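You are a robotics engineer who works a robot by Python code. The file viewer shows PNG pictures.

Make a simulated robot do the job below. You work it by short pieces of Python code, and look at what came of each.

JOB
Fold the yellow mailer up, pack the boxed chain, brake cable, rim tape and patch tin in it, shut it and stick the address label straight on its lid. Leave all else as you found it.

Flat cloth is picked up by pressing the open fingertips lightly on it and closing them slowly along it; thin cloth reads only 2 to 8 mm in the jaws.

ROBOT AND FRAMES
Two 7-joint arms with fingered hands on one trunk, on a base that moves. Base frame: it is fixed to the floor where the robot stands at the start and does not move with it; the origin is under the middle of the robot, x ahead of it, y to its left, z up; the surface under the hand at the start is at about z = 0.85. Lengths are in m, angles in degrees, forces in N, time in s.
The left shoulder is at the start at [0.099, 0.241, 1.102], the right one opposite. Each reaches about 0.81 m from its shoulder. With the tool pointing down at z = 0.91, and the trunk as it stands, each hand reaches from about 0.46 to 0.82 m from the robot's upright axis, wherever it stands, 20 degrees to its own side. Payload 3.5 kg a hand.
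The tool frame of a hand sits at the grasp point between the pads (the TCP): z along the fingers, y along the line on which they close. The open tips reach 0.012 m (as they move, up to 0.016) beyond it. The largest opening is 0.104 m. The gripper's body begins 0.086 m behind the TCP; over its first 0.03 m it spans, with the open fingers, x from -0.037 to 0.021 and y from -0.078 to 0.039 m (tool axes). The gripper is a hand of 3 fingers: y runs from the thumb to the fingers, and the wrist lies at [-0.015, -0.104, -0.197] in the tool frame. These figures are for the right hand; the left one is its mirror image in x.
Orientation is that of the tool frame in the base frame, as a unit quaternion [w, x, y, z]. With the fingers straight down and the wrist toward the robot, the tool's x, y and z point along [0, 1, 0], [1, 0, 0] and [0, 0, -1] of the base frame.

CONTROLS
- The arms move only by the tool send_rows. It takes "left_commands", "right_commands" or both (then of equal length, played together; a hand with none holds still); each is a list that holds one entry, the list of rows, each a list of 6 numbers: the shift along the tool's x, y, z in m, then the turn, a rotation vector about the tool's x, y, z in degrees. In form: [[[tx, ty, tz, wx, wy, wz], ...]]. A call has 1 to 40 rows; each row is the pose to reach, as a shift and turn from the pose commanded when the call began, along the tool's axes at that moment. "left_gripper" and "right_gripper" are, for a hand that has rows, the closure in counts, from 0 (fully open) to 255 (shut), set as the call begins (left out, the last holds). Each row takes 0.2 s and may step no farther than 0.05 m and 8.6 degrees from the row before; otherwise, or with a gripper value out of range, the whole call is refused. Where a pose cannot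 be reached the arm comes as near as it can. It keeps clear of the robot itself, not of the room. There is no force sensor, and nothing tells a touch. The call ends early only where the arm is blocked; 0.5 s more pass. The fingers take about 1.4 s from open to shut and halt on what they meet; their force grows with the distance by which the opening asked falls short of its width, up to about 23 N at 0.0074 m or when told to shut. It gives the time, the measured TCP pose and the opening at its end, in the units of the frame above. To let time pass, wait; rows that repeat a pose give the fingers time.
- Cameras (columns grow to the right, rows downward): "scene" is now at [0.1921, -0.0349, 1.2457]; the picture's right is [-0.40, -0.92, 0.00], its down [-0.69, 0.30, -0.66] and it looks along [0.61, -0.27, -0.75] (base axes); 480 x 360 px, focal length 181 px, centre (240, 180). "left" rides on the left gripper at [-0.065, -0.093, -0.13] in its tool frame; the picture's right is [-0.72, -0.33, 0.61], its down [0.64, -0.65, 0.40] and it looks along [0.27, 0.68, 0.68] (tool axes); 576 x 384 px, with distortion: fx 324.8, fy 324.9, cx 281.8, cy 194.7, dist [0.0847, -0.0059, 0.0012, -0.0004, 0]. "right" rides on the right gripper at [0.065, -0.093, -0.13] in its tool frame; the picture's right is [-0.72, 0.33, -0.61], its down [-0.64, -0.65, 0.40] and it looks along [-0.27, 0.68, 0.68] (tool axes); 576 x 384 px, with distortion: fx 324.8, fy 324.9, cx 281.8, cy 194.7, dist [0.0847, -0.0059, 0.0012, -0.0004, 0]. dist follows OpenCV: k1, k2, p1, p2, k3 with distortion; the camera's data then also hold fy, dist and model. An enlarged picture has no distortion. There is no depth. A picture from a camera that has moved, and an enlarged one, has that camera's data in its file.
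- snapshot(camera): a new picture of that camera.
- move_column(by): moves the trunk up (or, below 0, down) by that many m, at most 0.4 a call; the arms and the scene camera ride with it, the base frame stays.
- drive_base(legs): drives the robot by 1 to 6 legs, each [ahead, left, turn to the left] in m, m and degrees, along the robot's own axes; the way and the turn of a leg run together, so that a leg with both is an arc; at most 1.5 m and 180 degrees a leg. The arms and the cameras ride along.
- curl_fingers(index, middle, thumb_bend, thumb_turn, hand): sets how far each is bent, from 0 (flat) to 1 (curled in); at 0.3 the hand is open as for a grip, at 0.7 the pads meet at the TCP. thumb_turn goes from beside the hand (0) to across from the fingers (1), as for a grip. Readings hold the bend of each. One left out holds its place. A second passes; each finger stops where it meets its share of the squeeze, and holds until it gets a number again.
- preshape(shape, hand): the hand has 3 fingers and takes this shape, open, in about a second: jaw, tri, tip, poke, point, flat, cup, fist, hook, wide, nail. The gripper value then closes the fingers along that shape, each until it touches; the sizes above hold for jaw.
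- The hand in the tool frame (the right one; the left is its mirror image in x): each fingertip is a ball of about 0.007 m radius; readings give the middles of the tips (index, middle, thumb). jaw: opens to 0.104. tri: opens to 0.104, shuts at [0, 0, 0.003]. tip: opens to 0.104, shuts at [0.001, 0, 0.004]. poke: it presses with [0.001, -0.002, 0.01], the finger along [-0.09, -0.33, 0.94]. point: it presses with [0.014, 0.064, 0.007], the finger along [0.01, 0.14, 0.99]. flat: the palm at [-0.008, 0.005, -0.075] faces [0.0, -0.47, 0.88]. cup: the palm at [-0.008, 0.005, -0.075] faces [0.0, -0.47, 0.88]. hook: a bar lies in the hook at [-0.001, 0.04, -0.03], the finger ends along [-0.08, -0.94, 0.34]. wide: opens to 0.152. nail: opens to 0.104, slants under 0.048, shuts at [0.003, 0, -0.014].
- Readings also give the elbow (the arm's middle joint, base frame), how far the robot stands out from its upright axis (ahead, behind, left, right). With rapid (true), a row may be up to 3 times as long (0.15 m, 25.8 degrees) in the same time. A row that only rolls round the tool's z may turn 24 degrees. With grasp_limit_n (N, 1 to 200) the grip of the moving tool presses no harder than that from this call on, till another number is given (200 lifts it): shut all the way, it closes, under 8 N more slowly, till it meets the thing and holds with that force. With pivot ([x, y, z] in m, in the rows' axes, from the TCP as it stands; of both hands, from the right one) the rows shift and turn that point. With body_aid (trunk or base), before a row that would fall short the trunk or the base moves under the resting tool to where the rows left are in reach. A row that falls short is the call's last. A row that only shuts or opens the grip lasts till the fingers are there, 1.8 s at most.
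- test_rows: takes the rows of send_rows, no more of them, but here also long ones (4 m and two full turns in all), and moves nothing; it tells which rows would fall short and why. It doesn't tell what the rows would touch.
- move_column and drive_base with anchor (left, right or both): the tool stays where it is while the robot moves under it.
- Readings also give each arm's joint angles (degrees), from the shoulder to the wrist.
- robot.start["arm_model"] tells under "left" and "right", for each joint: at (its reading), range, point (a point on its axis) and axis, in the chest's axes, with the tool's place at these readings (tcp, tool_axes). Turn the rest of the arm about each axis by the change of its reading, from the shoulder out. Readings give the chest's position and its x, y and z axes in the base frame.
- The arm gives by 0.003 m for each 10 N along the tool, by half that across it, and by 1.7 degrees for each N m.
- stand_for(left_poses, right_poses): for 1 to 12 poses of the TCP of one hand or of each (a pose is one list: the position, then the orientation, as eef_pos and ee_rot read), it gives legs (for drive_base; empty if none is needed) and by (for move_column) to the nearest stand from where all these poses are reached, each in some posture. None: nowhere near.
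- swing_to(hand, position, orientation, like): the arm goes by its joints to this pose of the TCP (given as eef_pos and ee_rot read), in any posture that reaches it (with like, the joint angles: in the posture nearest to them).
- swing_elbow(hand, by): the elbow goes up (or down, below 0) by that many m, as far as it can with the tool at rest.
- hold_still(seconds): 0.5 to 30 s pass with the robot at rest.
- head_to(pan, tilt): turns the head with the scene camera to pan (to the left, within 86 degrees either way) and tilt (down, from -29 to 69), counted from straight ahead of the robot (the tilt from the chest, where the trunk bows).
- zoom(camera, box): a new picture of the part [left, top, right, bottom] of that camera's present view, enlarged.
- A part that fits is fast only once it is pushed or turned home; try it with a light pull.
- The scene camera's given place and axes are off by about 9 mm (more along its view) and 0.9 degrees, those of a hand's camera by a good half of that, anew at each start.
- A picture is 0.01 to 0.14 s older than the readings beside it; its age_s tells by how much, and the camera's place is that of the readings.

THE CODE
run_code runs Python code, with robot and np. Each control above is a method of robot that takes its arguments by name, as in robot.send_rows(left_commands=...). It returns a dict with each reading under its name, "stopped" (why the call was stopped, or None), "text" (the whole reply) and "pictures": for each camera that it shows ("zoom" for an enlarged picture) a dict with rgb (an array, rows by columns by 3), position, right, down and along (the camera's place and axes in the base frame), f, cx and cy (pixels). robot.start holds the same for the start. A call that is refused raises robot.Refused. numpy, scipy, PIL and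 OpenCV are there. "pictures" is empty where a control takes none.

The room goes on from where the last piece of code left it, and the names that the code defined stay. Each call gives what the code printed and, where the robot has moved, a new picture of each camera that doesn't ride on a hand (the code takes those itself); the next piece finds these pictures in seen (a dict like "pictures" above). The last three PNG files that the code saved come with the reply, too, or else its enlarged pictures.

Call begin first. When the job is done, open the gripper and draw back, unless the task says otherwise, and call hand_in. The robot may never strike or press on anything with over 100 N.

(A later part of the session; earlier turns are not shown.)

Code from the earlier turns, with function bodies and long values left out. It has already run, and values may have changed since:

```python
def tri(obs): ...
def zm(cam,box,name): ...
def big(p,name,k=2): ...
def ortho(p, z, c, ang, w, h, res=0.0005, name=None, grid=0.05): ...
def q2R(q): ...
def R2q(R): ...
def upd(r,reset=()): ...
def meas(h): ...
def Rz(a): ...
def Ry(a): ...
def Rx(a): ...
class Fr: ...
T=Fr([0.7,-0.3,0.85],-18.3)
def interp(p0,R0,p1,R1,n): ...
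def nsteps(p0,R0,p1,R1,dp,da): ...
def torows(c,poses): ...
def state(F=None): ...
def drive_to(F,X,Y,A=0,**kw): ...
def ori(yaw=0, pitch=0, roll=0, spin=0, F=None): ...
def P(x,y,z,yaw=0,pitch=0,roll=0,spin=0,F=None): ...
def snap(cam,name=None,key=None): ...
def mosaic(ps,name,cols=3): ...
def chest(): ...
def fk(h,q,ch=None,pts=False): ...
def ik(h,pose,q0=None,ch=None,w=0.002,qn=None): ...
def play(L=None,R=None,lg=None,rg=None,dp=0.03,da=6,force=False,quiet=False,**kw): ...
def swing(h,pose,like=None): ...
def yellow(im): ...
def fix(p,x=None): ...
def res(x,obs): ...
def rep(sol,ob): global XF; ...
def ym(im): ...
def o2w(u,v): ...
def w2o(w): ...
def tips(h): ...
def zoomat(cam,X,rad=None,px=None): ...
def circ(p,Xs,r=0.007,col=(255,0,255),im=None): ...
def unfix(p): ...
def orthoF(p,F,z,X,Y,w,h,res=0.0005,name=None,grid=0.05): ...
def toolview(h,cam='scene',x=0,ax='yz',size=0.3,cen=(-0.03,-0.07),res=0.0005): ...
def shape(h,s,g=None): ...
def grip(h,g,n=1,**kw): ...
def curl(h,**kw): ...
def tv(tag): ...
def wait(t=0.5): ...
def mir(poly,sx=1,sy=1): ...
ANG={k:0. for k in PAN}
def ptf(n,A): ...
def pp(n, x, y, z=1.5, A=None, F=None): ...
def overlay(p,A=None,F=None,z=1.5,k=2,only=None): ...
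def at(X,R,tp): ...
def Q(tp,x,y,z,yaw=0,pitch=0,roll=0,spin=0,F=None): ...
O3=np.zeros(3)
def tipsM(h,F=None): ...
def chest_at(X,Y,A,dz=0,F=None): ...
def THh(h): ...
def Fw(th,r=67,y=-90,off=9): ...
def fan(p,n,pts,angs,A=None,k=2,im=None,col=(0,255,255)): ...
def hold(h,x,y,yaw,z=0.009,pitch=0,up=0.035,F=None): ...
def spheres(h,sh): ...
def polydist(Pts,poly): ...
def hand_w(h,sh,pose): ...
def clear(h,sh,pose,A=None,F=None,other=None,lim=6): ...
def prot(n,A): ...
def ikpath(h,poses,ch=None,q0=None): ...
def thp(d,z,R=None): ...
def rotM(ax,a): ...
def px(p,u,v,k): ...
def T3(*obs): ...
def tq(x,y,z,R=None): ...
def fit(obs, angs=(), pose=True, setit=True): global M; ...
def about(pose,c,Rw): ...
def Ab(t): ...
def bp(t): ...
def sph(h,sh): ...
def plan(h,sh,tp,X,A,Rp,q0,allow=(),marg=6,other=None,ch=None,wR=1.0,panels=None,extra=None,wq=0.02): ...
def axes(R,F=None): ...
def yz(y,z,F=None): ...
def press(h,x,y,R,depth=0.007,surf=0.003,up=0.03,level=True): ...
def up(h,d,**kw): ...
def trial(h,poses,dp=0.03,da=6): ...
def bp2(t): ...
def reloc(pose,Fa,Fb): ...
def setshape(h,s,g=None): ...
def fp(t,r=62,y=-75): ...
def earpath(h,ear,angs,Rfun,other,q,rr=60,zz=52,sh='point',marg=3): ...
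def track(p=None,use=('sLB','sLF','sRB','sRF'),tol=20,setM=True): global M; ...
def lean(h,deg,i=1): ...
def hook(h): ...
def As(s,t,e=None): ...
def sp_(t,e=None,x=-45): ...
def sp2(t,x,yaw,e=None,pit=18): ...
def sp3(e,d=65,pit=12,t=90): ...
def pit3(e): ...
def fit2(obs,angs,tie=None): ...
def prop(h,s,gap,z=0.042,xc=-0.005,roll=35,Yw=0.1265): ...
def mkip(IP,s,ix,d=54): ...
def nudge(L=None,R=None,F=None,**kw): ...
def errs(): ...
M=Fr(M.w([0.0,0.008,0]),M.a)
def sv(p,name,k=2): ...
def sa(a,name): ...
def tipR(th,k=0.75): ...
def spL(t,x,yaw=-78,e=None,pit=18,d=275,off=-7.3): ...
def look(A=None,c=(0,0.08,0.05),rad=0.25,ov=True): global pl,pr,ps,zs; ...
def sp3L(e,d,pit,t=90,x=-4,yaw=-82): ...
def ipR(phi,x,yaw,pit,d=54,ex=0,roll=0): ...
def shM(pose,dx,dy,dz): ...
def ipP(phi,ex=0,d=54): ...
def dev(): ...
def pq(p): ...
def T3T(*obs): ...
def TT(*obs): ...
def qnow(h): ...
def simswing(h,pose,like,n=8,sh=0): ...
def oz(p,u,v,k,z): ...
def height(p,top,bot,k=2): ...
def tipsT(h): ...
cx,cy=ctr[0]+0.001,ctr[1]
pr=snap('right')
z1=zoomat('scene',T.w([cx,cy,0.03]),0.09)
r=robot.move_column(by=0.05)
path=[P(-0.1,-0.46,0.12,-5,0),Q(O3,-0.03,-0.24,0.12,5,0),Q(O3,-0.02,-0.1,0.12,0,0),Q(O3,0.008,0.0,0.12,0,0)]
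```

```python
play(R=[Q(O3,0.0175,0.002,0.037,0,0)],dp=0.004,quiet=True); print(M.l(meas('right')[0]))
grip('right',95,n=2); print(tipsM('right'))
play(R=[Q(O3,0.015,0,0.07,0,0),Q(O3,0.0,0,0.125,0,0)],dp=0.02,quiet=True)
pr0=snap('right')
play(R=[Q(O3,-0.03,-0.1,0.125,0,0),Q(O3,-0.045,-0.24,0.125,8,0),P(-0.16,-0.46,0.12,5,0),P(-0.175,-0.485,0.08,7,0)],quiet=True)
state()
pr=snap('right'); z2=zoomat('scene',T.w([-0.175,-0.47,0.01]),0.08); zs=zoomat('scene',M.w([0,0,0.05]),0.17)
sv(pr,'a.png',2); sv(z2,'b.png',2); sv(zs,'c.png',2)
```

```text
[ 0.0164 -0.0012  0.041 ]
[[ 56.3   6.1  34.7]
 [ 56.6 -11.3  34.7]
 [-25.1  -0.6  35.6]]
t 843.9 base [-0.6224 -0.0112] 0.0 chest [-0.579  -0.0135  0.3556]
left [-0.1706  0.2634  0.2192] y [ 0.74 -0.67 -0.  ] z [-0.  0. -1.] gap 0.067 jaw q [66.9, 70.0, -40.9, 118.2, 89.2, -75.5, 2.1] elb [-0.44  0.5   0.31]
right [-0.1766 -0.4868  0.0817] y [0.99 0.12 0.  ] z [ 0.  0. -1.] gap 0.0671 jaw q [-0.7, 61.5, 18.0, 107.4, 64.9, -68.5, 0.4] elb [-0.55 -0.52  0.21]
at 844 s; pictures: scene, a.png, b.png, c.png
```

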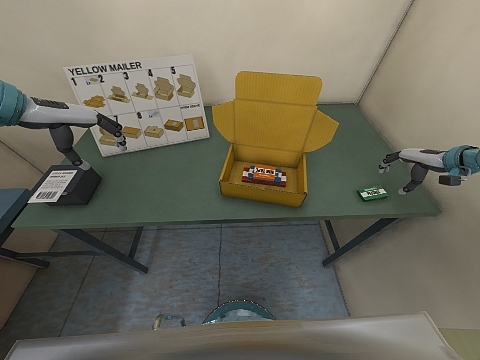

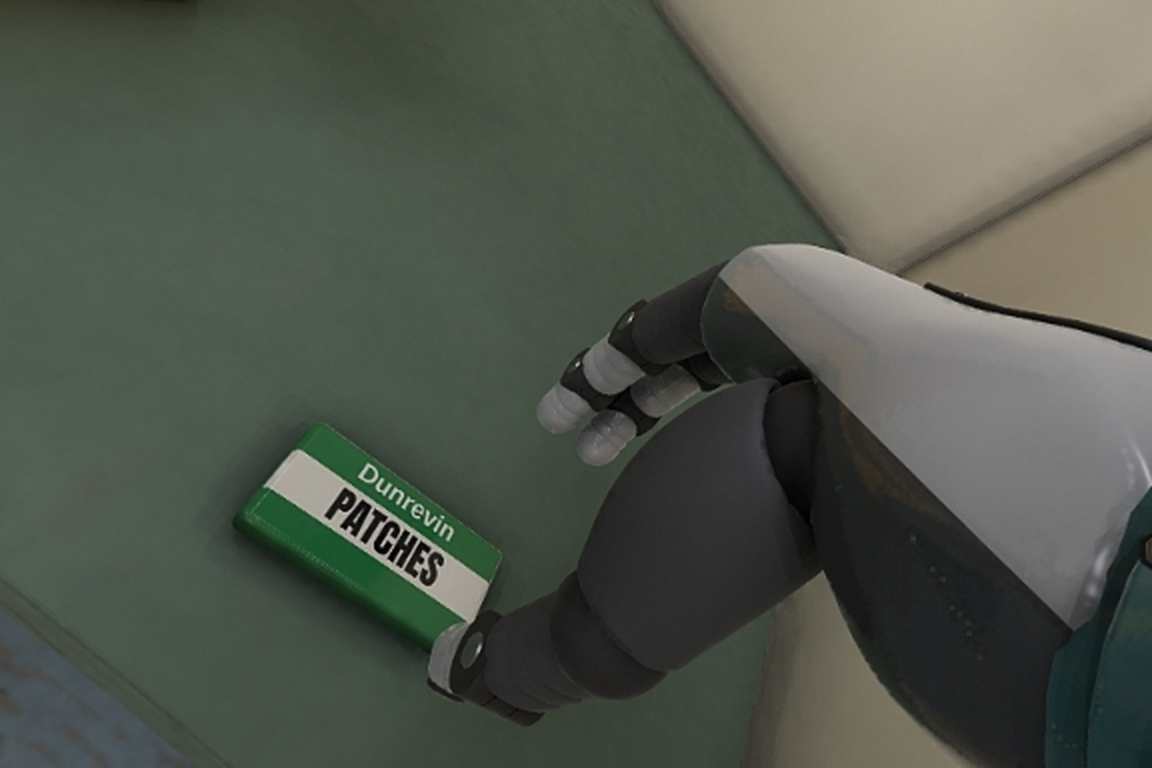

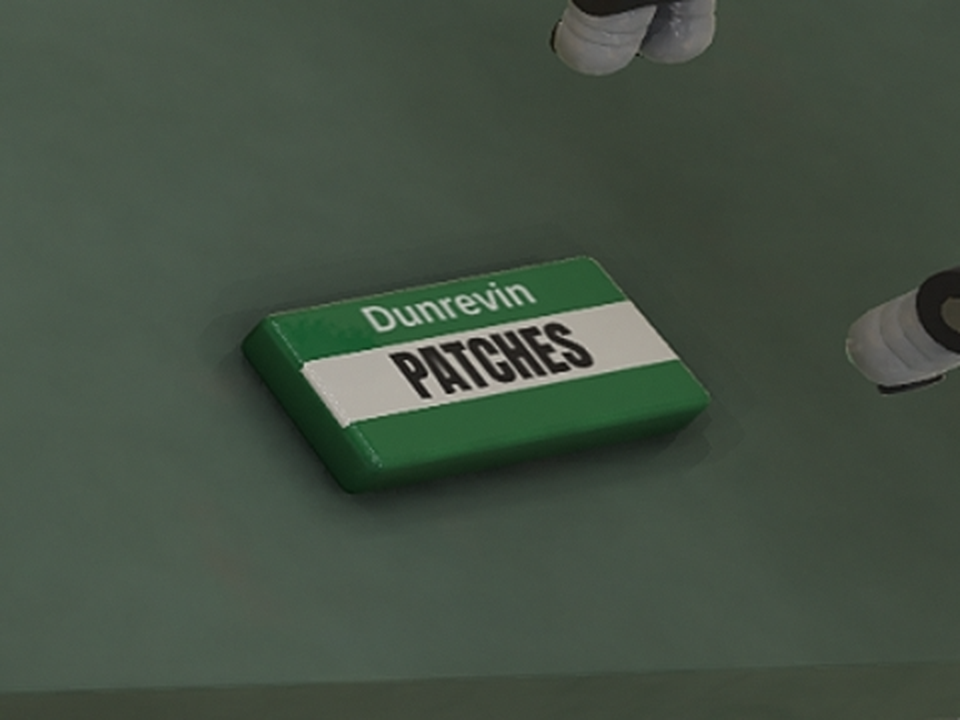

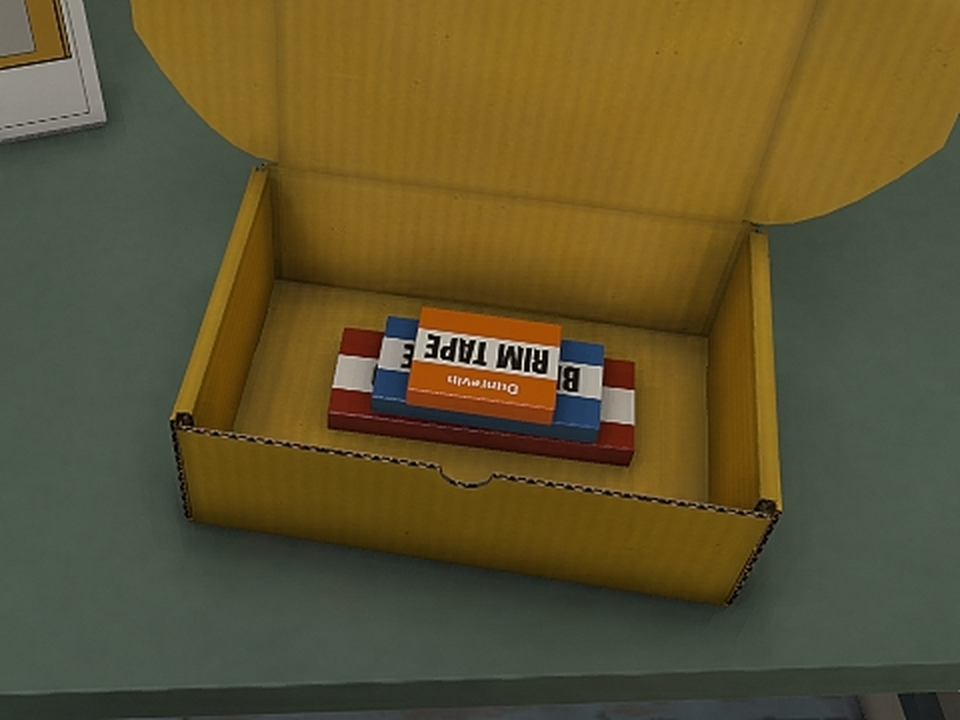

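```python
a=TT(px(z2,268,315,2),px(pr,321,421,2)); b=TT(px(z2,592,255,2),px(pr,503,550,2)); c=TT(px(z2,381,468,2),px(pr,249,509,2))
h=(a[2]+b[2]+c[2])/3; d=oz(z2,713,400,2,h)
print(height(z2,(381,468),(350,493)),h)
ctr=(a+b+c+d)/4; v=(b-a+d-c)/2; print(ctr,np.linalg.norm(v),np.linalg.norm(a-c),np.degrees(np.arctan2(v[1],v[0]))+90)
sv(pr0,'a.png',2)
```

```text
[-162.4 -426.6   12.1]  [0.6 0.6]
[-153.6 -502.7   17.2]  [0.4 0.4]
[-200.8 -432.2   13.1]  [1.5 1.5]
[-190.4 -511.5   14.1]
11.2 0.014120354395682969
[-0.1768 -0.4683  0.0141] 0.0784029054163904 0.03890125542371049 7.031963319181543
at 844 s; pictures: a.png
```

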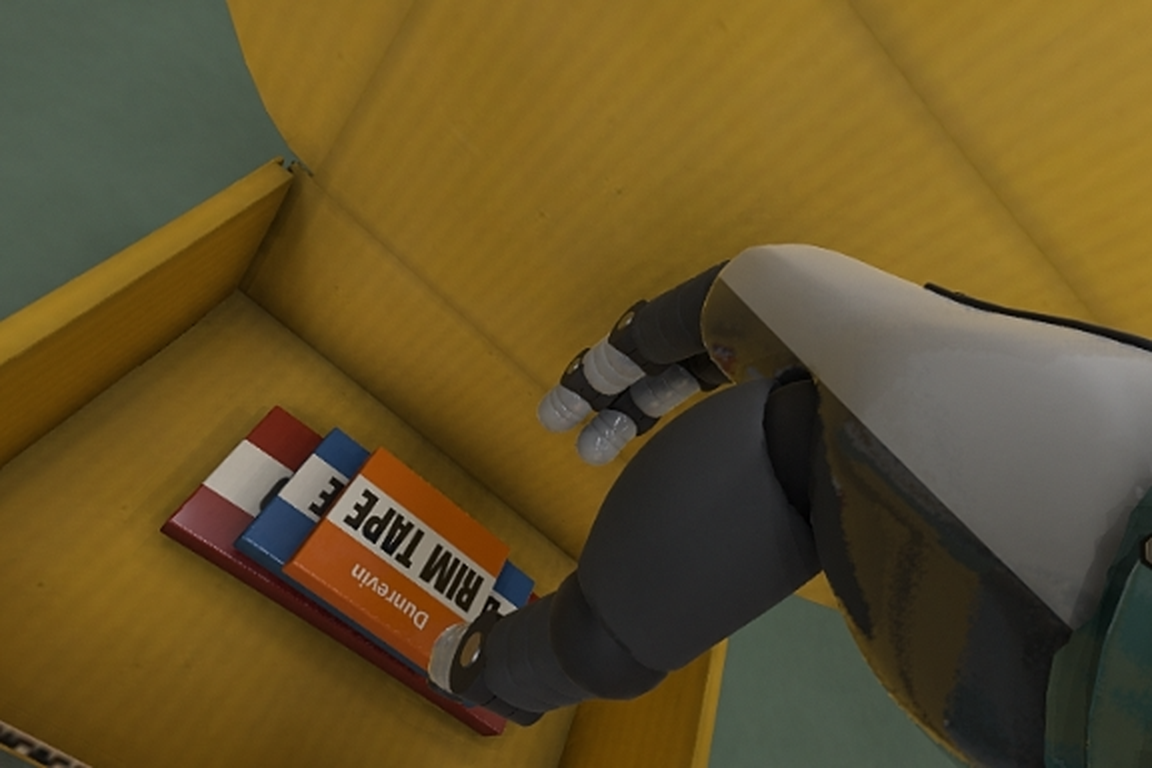

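```python
T3(px(zs,421,307,2),px(pr0,380,448,2)); T3(px(zs,408,388,2),px(pr0,293,562,2)); T3(px(zs,561,324,2),px(pr0,511,548,2))
cx,cy=-0.1768,-0.4673
play(R=[P(cx,cy,0.04,7,0)],rg=110,dp=0.015,quiet=True)
play(R=[P(cx,cy,0.011,7,0)],dp=0.006,quiet=True)
print(tipsT('right')); dev()
grip('right',255,n=3,grasp_limit_n=12)
print(tipsT('right')); zc=T.l(meas('right')[0])[2]; print(zc)
play(R=[P(cx,cy,0.05,7,0)],dp=0.007,quiet=True)
state()
pr=snap('right'); z2=zoomat('scene',T.w([cx,cy,0.04]),0.09)
sv(pr,'a.png',2); sv(z2,'b.png',2)
```

```text
[35.  32.5 43.5] [0. 0.]
[-13.5  32.3  38.3] [0.2 0.2]
[ 39.8 -36.2  37.9] [1.3 1.3]
[[-143.  -459.1    7.9]
 [-139.6 -474.5    8.4]
 [-214.9 -472.9    9.7]]
left dev mm [-0.5 -2.4  0.1] rot [0.  0.  0.1] ft [[-5.7, 39.2, 4.3], [11.0, 39.7, 4.1], [0.3, -41.4, 3.2]]
right dev mm [-1.2 -2.   1.3] rot [ 0.1  0.1 -0.1] ft [[5.5, 36.3, 4.4], [-10.2, 37.8, 3.9], [0.4, -36.7, 2.6]]
[[-155.7 -460.6    7.8]
 [-152.6 -476.3    7.1]
 [-206.2 -471.9    8.6]]
0.012199999999999989
t 849.6 base [-0.6224 -0.0112] 0.0 chest [-0.5791 -0.0137  0.3556]
left [-0.1707  0.2632  0.2192] y [ 0.74 -0.67 -0.  ] z [-0.  0. -1.] gap 0.067 jaw q [66.9, 70.0, -40.9, 118.2, 89.2, -75.5, 2.1] elb [-0.44  0.5   0.31]
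right [-0.1757 -0.47    0.051 ] y [0.99 0.12 0.  ] z [ 0.  0. -1.] gap 0.0376 jaw q [-0.9, 58.8, 13.7, 108.4, 60.2, -65.6, 2.3] elb [-0.56 -0.52  0.2 ]
at 850 s; pictures: scene, a.png, b.png
```

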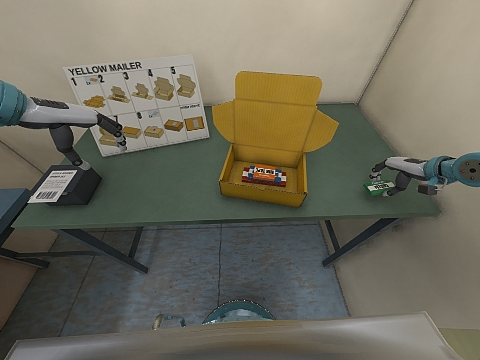

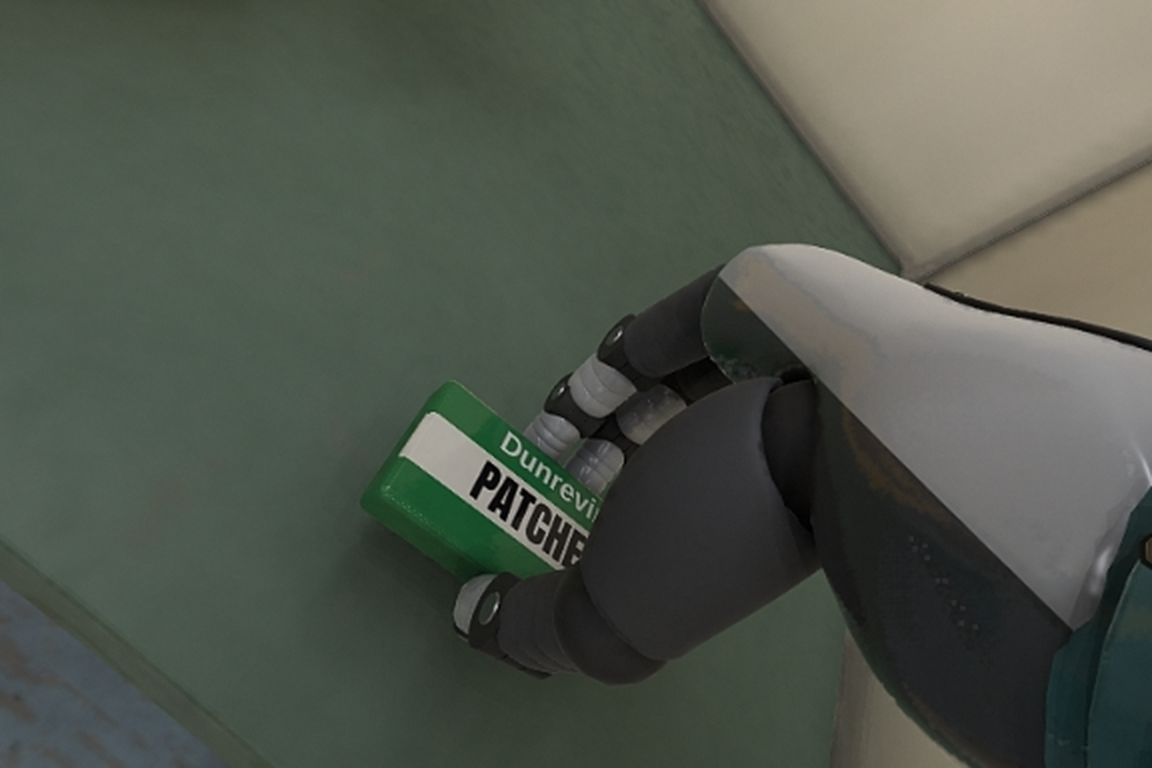

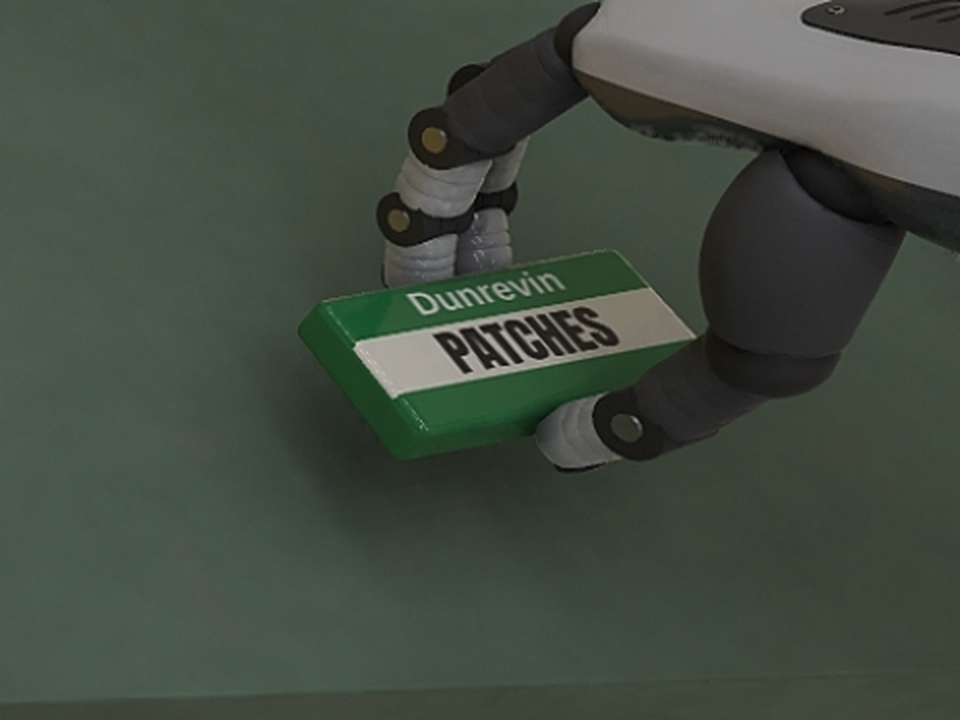

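```python
path=[P(cx,cy,0.12,5,0),Q(O3,-0.04,-0.24,0.125,8,0),Q(O3,-0.02,-0.1,0.125,0,0),Q(O3,0.010,0.0,0.125,0,0)]
play(R=path,dp=0.022,quiet=True)
play(R=[Q(O3,0.016,0.001,0.064,0,0)],dp=0.015,quiet=True); print(M.l(meas('right')[0]))
e=M.l(meas('right')[0])[2]-0.064
play(R=[Q(O3,0.016,0.001,0.0525-e,0,0)],dp=0.004,quiet=True); print(M.l(meas('right')[0]))
grip('right',125,n=2); print(tipsM('right'))
play(R=[Q(O3,0.014,0,0.08,0,0),Q(O3,0.0,0,0.13,0,0)],dp=0.02,quiet=True)
pr0=snap('right')
play(R=[Q(O3,-0.03,-0.1,0.13,0,0),Q(O3,-0.05,-0.25,0.14,12,0)],quiet=True)
state()
zs=zoomat('scene',M.w([0,0,0.1]),0.25)
sv(pr0,'a.png',2); sa(overlay(zs,k=2),'b.png')
```

```text
[ 0.0148 -0.0003  0.0666]
[0.0161 0.0004 0.0527]
[[ 47.9   5.   47.3]
 [ 48.7 -11.4  46.7]
 [-19.5  -2.   47.2]]
t 862.5 base [-0.6224 -0.0112] 0.0 chest [-0.5784 -0.0135  0.3565]
left [-0.1706  0.2634  0.219 ] y [ 0.74 -0.67 -0.  ] z [-0.  0. -1.] gap 0.067 jaw q [66.7, 70.0, -41.0, 118.2, 89.2, -75.4, 2.0] elb [-0.44  0.51  0.31]
right [-0.204  -0.3541  0.1413] y [ 1.   -0.03 -0.  ] z [-0.  0. -1.] gap 0.0532 jaw q [18.8, 75.8, -8.2, 134.9, 55.4, -77.0, 48.0] elb [-0.52 -0.54  0.28]
at 862 s; pictures: scene, a.png, b.png
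```

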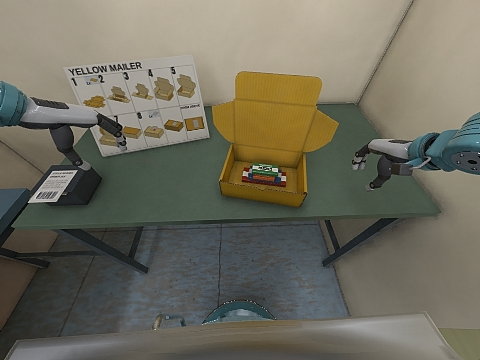

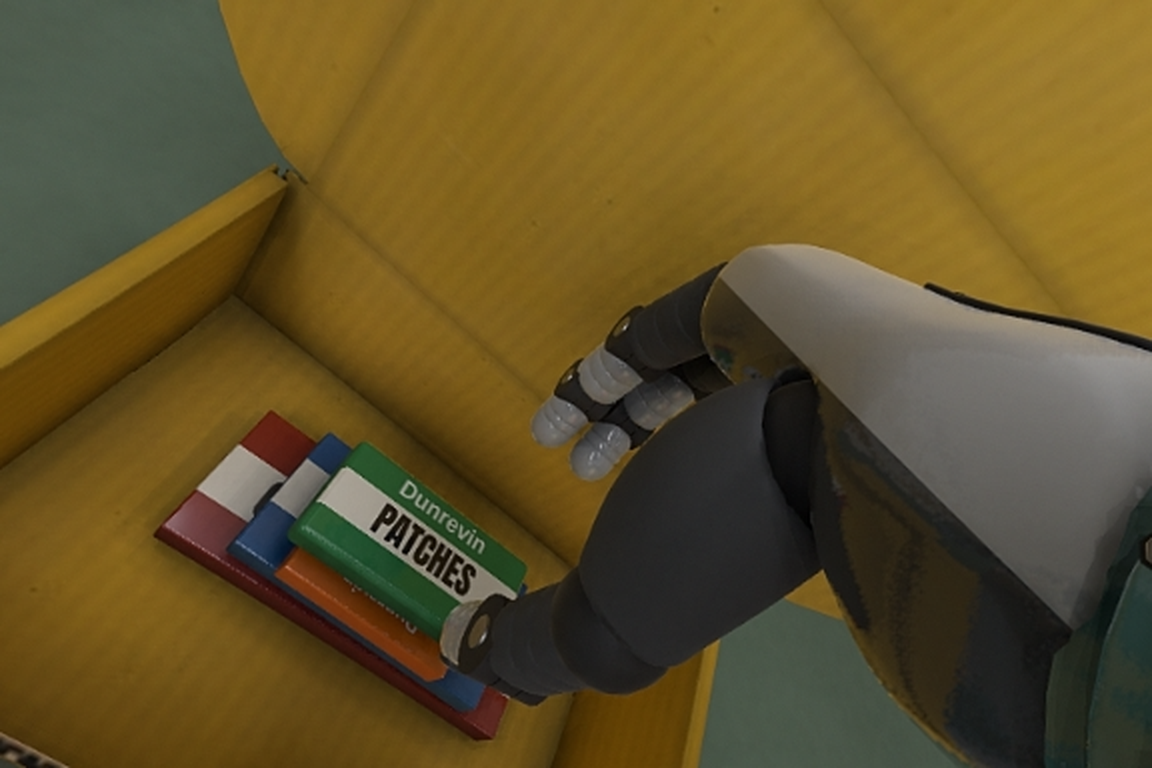

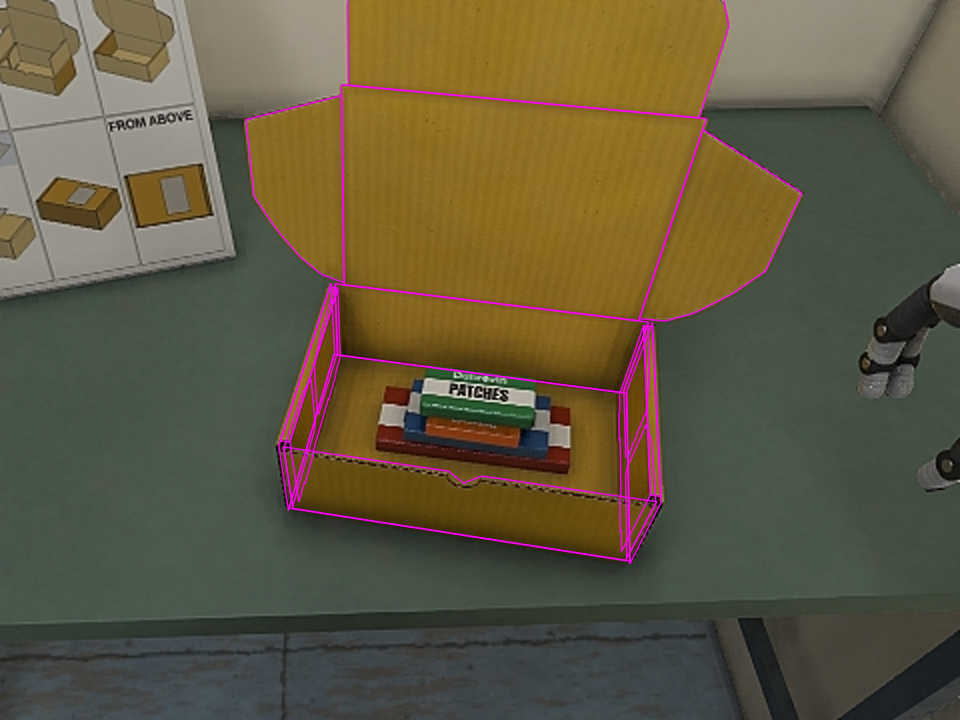

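```python
play(L=[P(-0.17,0.36,0.2,-45,0)],quiet=True)
zc1=zoomat('scene',T.w([0.15,0.40,0.07]),0.11); zc2=zoomat('scene',T.w([0.17,0.19,0.07]),0.11); zc3=zoomat('scene',T.w([0.22,0.18,0.17]),0.11)
sv(zc1,'a.png',2); sv(zc2,'b.png',2); sv(zc3,'c.png',2)
```

```text
at 864 s; pictures: scene, a.png, b.png, c.png
```

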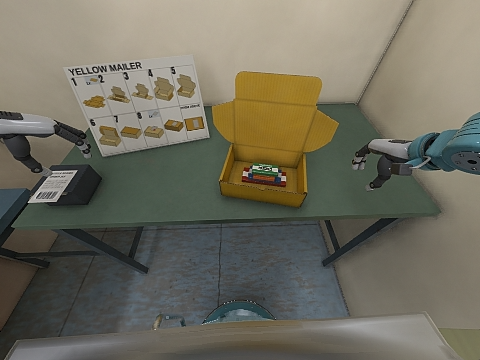

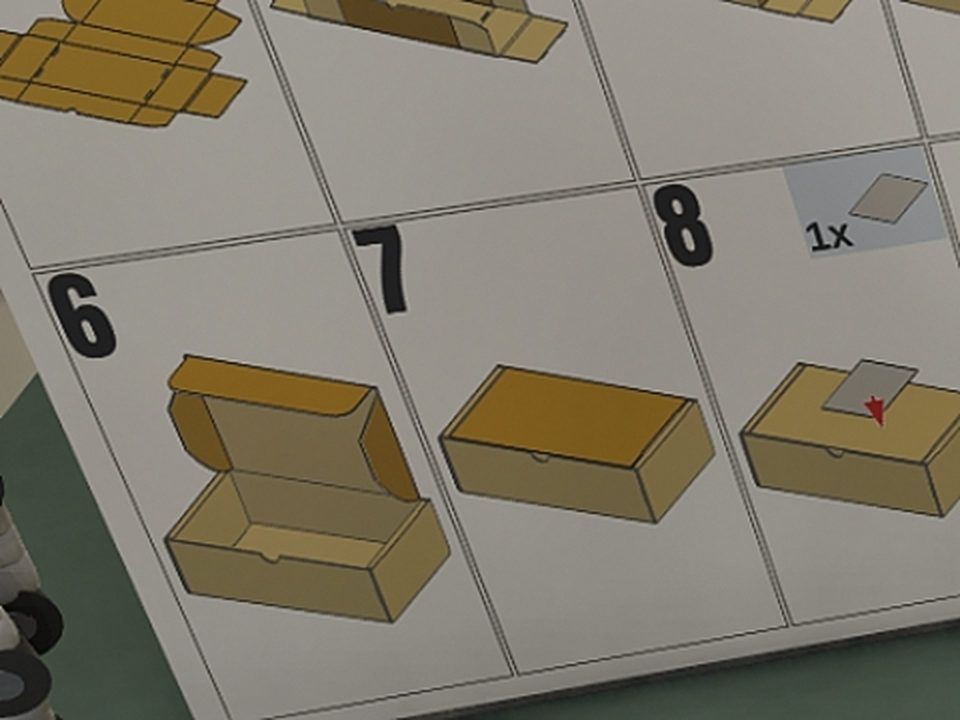

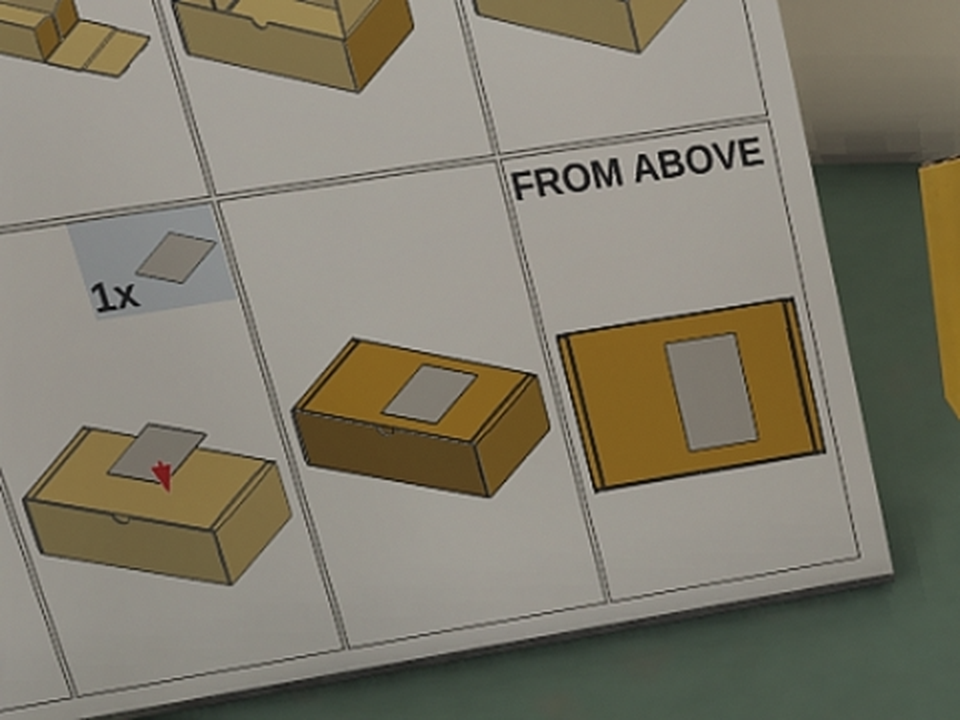

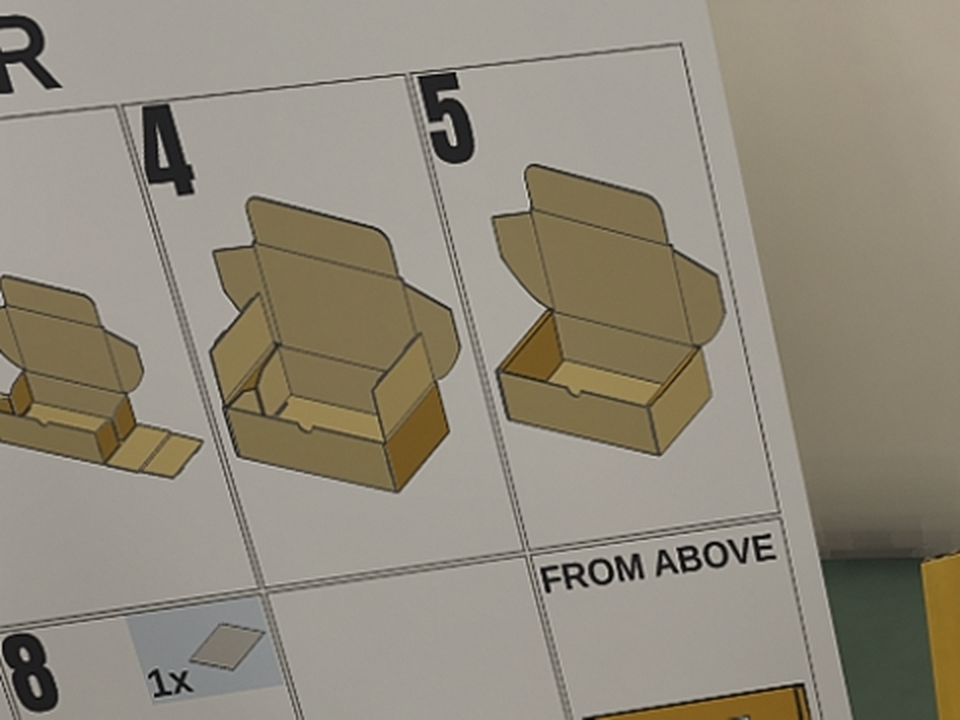

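```python
def unit(v): return v/np.linalg.norm(v)
def AL(al=None,be=None,wl=None,wr=None):
    A=dict(ANG)
    if al is not None: A['lid']=180-A['B']-al
    if be is not None: A['tuck']=be
    if wl is not None: A['wL']=wl
    if wr is not None: A['wR']=wr
    return A
def pdirs(n,A):
    o=pp(n,200,0,1.5,A); return [unit(pp(n,200+100*(i==0),100*(i==1),1.5+100*(i==2),A)-o) for i in range(3)]
def tuckpinch(h,al,be,psi,y,r=52):
    A=AL(al,be); rr,yy,nn=pdirs('tuck',A); s=1 if h=='right' else -1
    Y=-nn; Z=-rr*np.cos(np.radians(psi))+s*yy*np.sin(np.radians(psi)); X=np.cross(Y,Z)
    return at(pp('tuck',317+r,y,1.5,A),np.c_[X,Y,Z],np.array([0,0,0.004])),A
print(np.round(M.l(pp('tuck',317,0,1.5,AL(90,0)))*1000),np.round(M.l(pp('tuck',389,0,1.5,AL(27,105)))*1000),np.round(M.l(pp('lid',317,0,1.5,AL(0,90)))*1000),np.round(M.l(pp('lid',159,0,1.5,AL(0,90)))*1000))
for Xb,dz in ((-0.55,0.0),(-0.55,0.08),(-0.48,0.04)):
  ch=chest_at(Xb,0,0,dz,F=M)
  for psi,y in ((0,-20),(30,-45),(50,-65),(70,-85)):
    q=np.array([50,60,-40,100,70,-40,0.]); s=f'{Xb},{dz} psi={psi}: '
    for be in (0,25,50,75,98):
        p,A=tuckpinch('right',92,be,psi,y)
        q,ep,er,mg=ik('right',p,q,ch)
        c=[x for x in clear('right',230,p,A,lim=10) if x[2]!='tuck']
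        s+=f'\n    b={be} e={ep*1000:.0f} m={mg:.0f} {np.round(q).astype(int).tolist()} elb={np.round(T.l(fk("right",q,ch,pts=True)[2][3]),2).tolist()} {c[:1]}'
    print(s)
```

```text
[ 84.  -0. 237.] [-72.   0.  81.] [-74.   0.  79.] [84. -0. 79.]
-0.55,0.0 psi=0: 
    b=0 e=0 m=28 [105, 5, -89, 57, 69, -75, 55] elb=[-0.35, -0.31, 0.46] []
    b=25 e=0 m=37 [99, 17, -91, 93, 35, -78, 83] elb=[-0.36, -0.36, 0.43] []
    b=50 e=0 m=32 [50, 9, -54, 107, -28, -76, 57] elb=[-0.43, -0.31, 0.2] []
    b=75 e=0 m=35 [39, 12, -61, 99, -69, -62, 84] elb=[-0.47, -0.32, 0.17] []
    b=98 e=0 m=32 [42, 9, -71, 73, -101, -75, 118] elb=[-0.46, -0.3, 0.17] [(6.7, 'cam', 'F')]
-0.55,0.0 psi=30: 
    b=0 e=0 m=48 [91, 25, -72, 74, 71, -61, 60] elb=[-0.38, -0.4, 0.4] []
    b=25 e=0 m=42 [72, 32, -61, 102, 33, -55, 72] elb=[-0.42, -0.43, 0.31] []
    b=50 e=0 m=33 [54, 35, -59, 111, -11, -43, 86] elb=[-0.47, -0.43, 0.25] []
    b=75 e=0 m=31 [19, 8, -23, 102, -36, 0, 58] elb=[-0.55, -0.29, 0.12] []
    b=98 e=0 m=44 [36, 21, -54, 78, 46, 50, -16] elb=[-0.5, -0.36, 0.17] [(-2.2, 'wrist', 'oR')]
-0.55,0.0 psi=50: 
    b=0 e=0 m=54 [75, 31, -55, 78, 76, -52, 55] elb=[-0.42, -0.43, 0.33] []
    b=25 e=0 m=46 [64, 39, -56, 98, 50, -30, 64] elb=[-0.46, -0.46, 0.29] []
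    b=50 e=0 m=42 [42, 35, -41, 102, 27, -11, 54] elb=[-0.51, -0.43, 0.21] []
    b=75 e=0 m=50 [32, 27, -37, 91, 10, 20, 44] elb=[-0.52, -0.39, 0.17] []
    b=98 e=0 m=47 [41, 24, -50, 67, 20, 56, 24] elb=[-0.49, -0.38, 0.19] [(6.7, 'cam', 'oR')]
-0.55,0.0 psi=70: 
    b=0 e=0 m=49 [57, 26, -30, 77, 82, -50, 43] elb=[-0.44, -0.41, 0.25] []
    b=25 e=0 m=45 [42, 22, -19, 87, 85, -40, 14] elb=[-0.48, -0.39, 0.2] []
    b=50 e=0 m=34 [33, 11, -6, 84, 104, -44, -35] elb=[-0.49, -0.33, 0.16] []
    b=75 e=0 m=25 [35, 2, 5, 68, 119, -64, -77] elb=[-0.47, -0.29, 0.16] []
    b=98 e=0 m=24 [47, 1, 11, 38, 123, -90, -111] elb=[-0.42, -0.3, 0.2] []
-0.55,0.08 psi=0: 
    b=0 e=0 m=24 [89, 1, -84, 48, 59, -69, 51] elb=[-0.36, -0.28, 0.48] []
    b=25 e=0 m=37 [77, 14, -81, 85, 18, -74, 76] elb=[-0.39, -0.34, 0.42] []
    b=50 e=0 m=34 [44, 11, -62, 94, -34, -67, 72] elb=[-0.46, -0.32, 0.28] []
    b=75 e=0 m=33 [36, 10, -66, 80, -79, -62, 104] elb=[-0.49, -0.3, 0.25] []
    b=98 e=0 m=19 [41, -4, -78, 37, -101, -85, 140] elb=[-0.46, -0.23, 0.26] [(6.7, 'cam', 'F')]
-0.55,0.08 psi=30: 
    b=0 e=0 m=43 [77, 20, -68, 65, 65, -55, 53] elb=[-0.4, -0.38, 0.43] []
    b=25 e=0 m=52 [60, 29, -63, 92, 25, -44, 72] elb=[-0.45, -0.41, 0.36] []
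    b=50 e=0 m=47 [36, 25, -49, 97, -21, -27, 81] elb=[-0.52, -0.38, 0.27] []
    b=75 e=0 m=43 [27, 20, -47, 82, 61, 28, -22] elb=[-0.54, -0.35, 0.24] []
    b=98 e=0 m=33 [37, 10, -59, 45, 39, 68, -3] elb=[-0.49, -0.3, 0.25] [(-2.2, 'wrist', 'oR')]
-0.55,0.08 psi=50: 
    b=0 e=0 m=47 [63, 24, -51, 66, 75, -47, 42] elb=[-0.43, -0.39, 0.37] []
    b=25 e=0 m=55 [50, 32, -51, 85, 57, -23, 44] elb=[-0.49, -0.42, 0.33] []
    b=50 e=0 m=55 [39, 32, -50, 85, 42, 5, 37] elb=[-0.52, -0.41, 0.29] []
    b=75 e=0 m=47 [35, 24, -49, 68, 22, 39, 35] elb=[-0.52, -0.37, 0.26] []
    b=98 e=2 m=16 [47, 6, -55, 18, 17, 84, 29] elb=[-0.44, -0.29, 0.29] [(6.7, 'cam', 'oR')]
-0.55,0.08 psi=70: 
    b=0 e=0 m=42 [50, 19, -26, 61, 86, -48, 23] elb=[-0.45, -0.37, 0.32] []
    b=25 e=0 m=37 [37, 14, -14, 69, 95, -43, -12] elb=[-0.49, -0.34, 0.27] []
    b=50 e=0 m=28 [33, 5, 0, 61, 111, -54, -57] elb=[-0.49, -0.3, 0.25] []
    b=75 e=0 m=23 [43, 0, 16, 30, 114, -81, -99] elb=[-0.45, -0.29, 0.28] []
    b=98 e=22 m=10 [50, 1, 24, 12, 108, -95, -127] elb=[-0.43, -0.31, 0.31] []
-0.48,0.04 psi=0: 
    b=0 e=0 m=36 [102, 13, -94, 80, 66, -77, 71] elb=[-0.3, -0.36, 0.49] []
    b=25 e=0 m=30 [97, 19, -98, 107, 31, -85, 96] elb=[-0.31, -0.39, 0.47] []
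    b=50 e=0 m=28 [33, 7, -53, 116, -39, -75, 53] elb=[-0.43, -0.31, 0.19] []
    b=75 e=0 m=36 [25, 13, -62, 104, -80, -63, 86] elb=[-0.47, -0.32, 0.18] []
    b=98 e=0 m=33 [31, 10, -72, 77, -108, -79, 117] elb=[-0.44, -0.31, 0.19] [(6.7, 'cam', 'F')]
-0.48,0.04 psi=30: 
    b=0 e=0 m=50 [83, 33, -74, 94, 63, -61, 73] elb=[-0.36, -0.45, 0.41] []
    b=25 e=0 m=28 [59, 36, -59, 116, 23, -60, 78] elb=[-0.4, -0.46, 0.31] []
    b=50 e=0 m=23 [28, 28, -42, 121, -14, -41, 67] elb=[-0.48, -0.4, 0.21] []
    b=75 e=0 m=36 [25, 32, -55, 108, -88, -34, 126] elb=[-0.5, -0.41, 0.2] []
    b=98 e=0 m=25 [48, 30, -92, 83, -105, -75, 147] elb=[-0.42, -0.42, 0.25] [(-2.2, 'wrist', 'oR')]
-0.48,0.04 psi=50: 
    b=0 e=0 m=48 [64, 38, -55, 96, 67, -49, 66] elb=[-0.4, -0.47, 0.34] []
    b=25 e=0 m=33 [40, 36, -38, 111, 41, -38, 59] elb=[-0.46, -0.45, 0.26] []
    b=50 e=0 m=32 [24, 34, -34, 112, 23, -11, 49] elb=[-0.51, -0.43, 0.21] []
    b=75 e=0 m=46 [16, 27, -31, 98, 2, 22, 45] elb=[-0.53, -0.39, 0.18] []
    b=98 e=0 m=49 [27, 26, -46, 75, 15, 57, 20] elb=[-0.48, -0.39, 0.2] [(6.7, 'cam', 'oR')]
-0.48,0.04 psi=70: 
    b=0 e=0 m=50 [42, 32, -29, 94, 78, -46, 49] elb=[-0.44, -0.44, 0.26] []
    b=25 e=0 m=45 [27, 25, -17, 99, 83, -36, 14] elb=[-0.48, -0.4, 0.21] []
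    b=50 e=0 m=34 [18, 11, -4, 94, 105, -44, -38] elb=[-0.49, -0.33, 0.17] []
    b=75 e=0 m=26 [20, 3, 4, 79, 121, -65, -79] elb=[-0.47, -0.29, 0.17] []
    b=98 e=0 m=24 [30, 1, 7, 55, 128, -88, -110] elb=[-0.43, -0.3, 0.19] []
at 864 s; pictures: none, as the robot has not moved
```

```python
r=robot.move_column(by=0.07); upd(r,('left','right'))
drive_to(M,-0.54,0.0,0); state()
def tuckp(be,y=-15,r=52,al=None,lag=None,off=0.0):
    al=95+7*be/98 if al is None else al
    lag=18*be/98 if lag is None else lag
    A=AL(al,be); rr,yy,nn=pdirs('tuck',AL(al,be-lag))
    Y=-nn; Z=-rr; X=np.cross(Y,Z)
    return at(pp('tuck',317+r,y,1.5+off,A),np.c_[X,Y,Z],np.array([0,0,0.004])),A
t0,_=tuckp(0); tU,_=tuckp(0,r=100)
app=[Q(O3,-0.08,-0.2,0.33,10,5),Q(O3,-0.02,-0.05,0.36,0,5),shM(tU,-0.01,0,0.012),tU]
bes=(10,20,30,40,50,60,70,80,90,98)
rows=trial('right',app+[t0]+[tuckp(b)[0] for b in bes])
for q in rows[:-12]:
    c=clear('right',170,q,lim=15)
    if c: print(np.round(M.l(q[0])*1000),c[:3])
for b in bes:
    p,A=tuckp(b); print(b,np.round(M.l(p[0])*1000),clear('right',250,p,A,lim=8))
```

```text
t 867.5 base [-0.6274  0.0057] -13.9 chest [-0.5996 -0.001   0.4274]
left [-0.0969  0.2602  0.27  ] y [ 0.52 -0.85 -0.  ] z [-0.  0. -1.] gap 0.0671 jaw q [46.6, 71.4, -22.9, 102.8, 94.7, -78.7, -22.4] elb [-0.37  0.48  0.36]
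right [-0.303  -0.4244  0.2105] y [ 0.96 -0.26 -0.  ] z [-0.  0. -1.] gap 0.0532 jaw q [21.5, 72.6, -12.7, 132.3, 54.3, -78.9, 46.2] elb [-0.65 -0.53  0.34]
23 every row is in reach
10 [ 96. -15. 293.] [(-1.8, 'index3', 'tuck'), (-1.1, 'index2', 'tuck'), (-0.8, 'middle3', 'tuck'), (0.2, 'thumb3', 'tuck'), (7.1, 'thumb2', 'tuck')]
20 [ 89. -15. 291.] [(-1.8, 'index3', 'tuck'), (-0.8, 'middle3', 'tuck'), (-0.7, 'index2', 'tuck'), (0.1, 'thumb3', 'tuck'), (6.5, 'thumb2', 'tuck')]
30 [ 82. -15. 288.] [(-1.8, 'index3', 'tuck'), (-0.8, 'middle3', 'tuck'), (-0.3, 'index2', 'tuck'), (0.1, 'thumb3', 'tuck'), (5.8, 'thumb2', 'tuck')]
40 [ 76. -15. 284.] [(-1.8, 'index3', 'tuck'), (-0.8, 'middle3', 'tuck'), (0.0, 'thumb3', 'tuck'), (0.2, 'index2', 'tuck'), (5.2, 'thumb2', 'tuck')]
50 [ 71. -15. 278.] [(-1.8, 'index3', 'tuck'), (-0.9, 'middle3', 'tuck'), (-0.1, 'thumb3', 'tuck'), (0.6, 'index2', 'tuck'), (4.6, 'thumb2', 'tuck')]
60 [ 67. -15. 271.] [(-1.9, 'index3', 'tuck'), (-0.9, 'middle3', 'tuck'), (-0.1, 'thumb3', 'tuck'), (1.0, 'index2', 'tuck'), (3.9, 'thumb2', 'tuck')]
70 [ 63. -15. 264.] [(-1.9, 'index3', 'tuck'), (-1.0, 'middle3', 'tuck'), (-0.2, 'thumb3', 'tuck'), (1.4, 'index2', 'tuck'), (3.3, 'thumb2', 'tuck')]
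80 [ 61. -15. 255.] [(-2.0, 'index3', 'tuck'), (-1.0, 'middle3', 'tuck'), (-0.3, 'thumb3', 'tuck'), (1.7, 'index2', 'tuck'), (2.7, 'thumb2', 'tuck')]
90 [ 61. -15. 246.] [(-2.0, 'index3', 'tuck'), (-1.1, 'middle3', 'tuck'), (-0.4, 'thumb3', 'tuck'), (2.1, 'index2', 'tuck'), (2.1, 'thumb2', 'tuck')]
98 [ 61. -15. 239.] [(-2.1, 'index3', 'tuck'), (-1.2, 'middle3', 'tuck'), (-0.5, 'thumb3', 'tuck'), (1.6, 'thumb2', 'tuck'), (2.4, 'index2', 'tuck')]
at 868 s; pictures: scene
```

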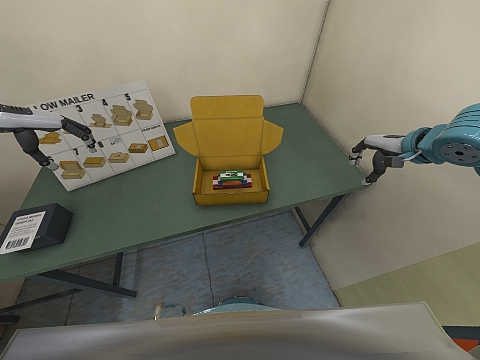

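```python
play(L=[Q(O3,-0.02,0.34,0.24,-65,12)],quiet=True)
play(R=app,rg=165,quiet=True)
print(tipsM('right')); state()
look(AL(),c=(0.03,0,0.18),rad=0.26)
```

```text
[[132.9 -10.3 334.3]
 [132.5 -27.1 335.1]
 [ 82.1 -15.3 340.3]]
t 873.8 base [-0.6274  0.0056] -13.9 chest [-0.5994 -0.0012  0.4278]
left [-0.0396  0.2122  0.2407] y [ 0.19 -0.96  0.21] z [ 0.04 -0.2  -0.98] gap 0.0671 jaw q [53.4, 53.7, -25.1, 78.3, 100.4, -83.5, -53.9] elb [-0.31  0.42  0.32]
right [ 0.0018 -0.1618  0.3406] y [ 0.97 -0.23 -0.08] z [-0.08  0.02 -1.  ] gap 0.0362 jaw q [100.9, -5.7, -68.8, 36.4, 56.4, -82.4, 39.2] elb [-0.34 -0.26  0.47]
at 874 s; pictures: scene, a.png, b.png, c.png
```

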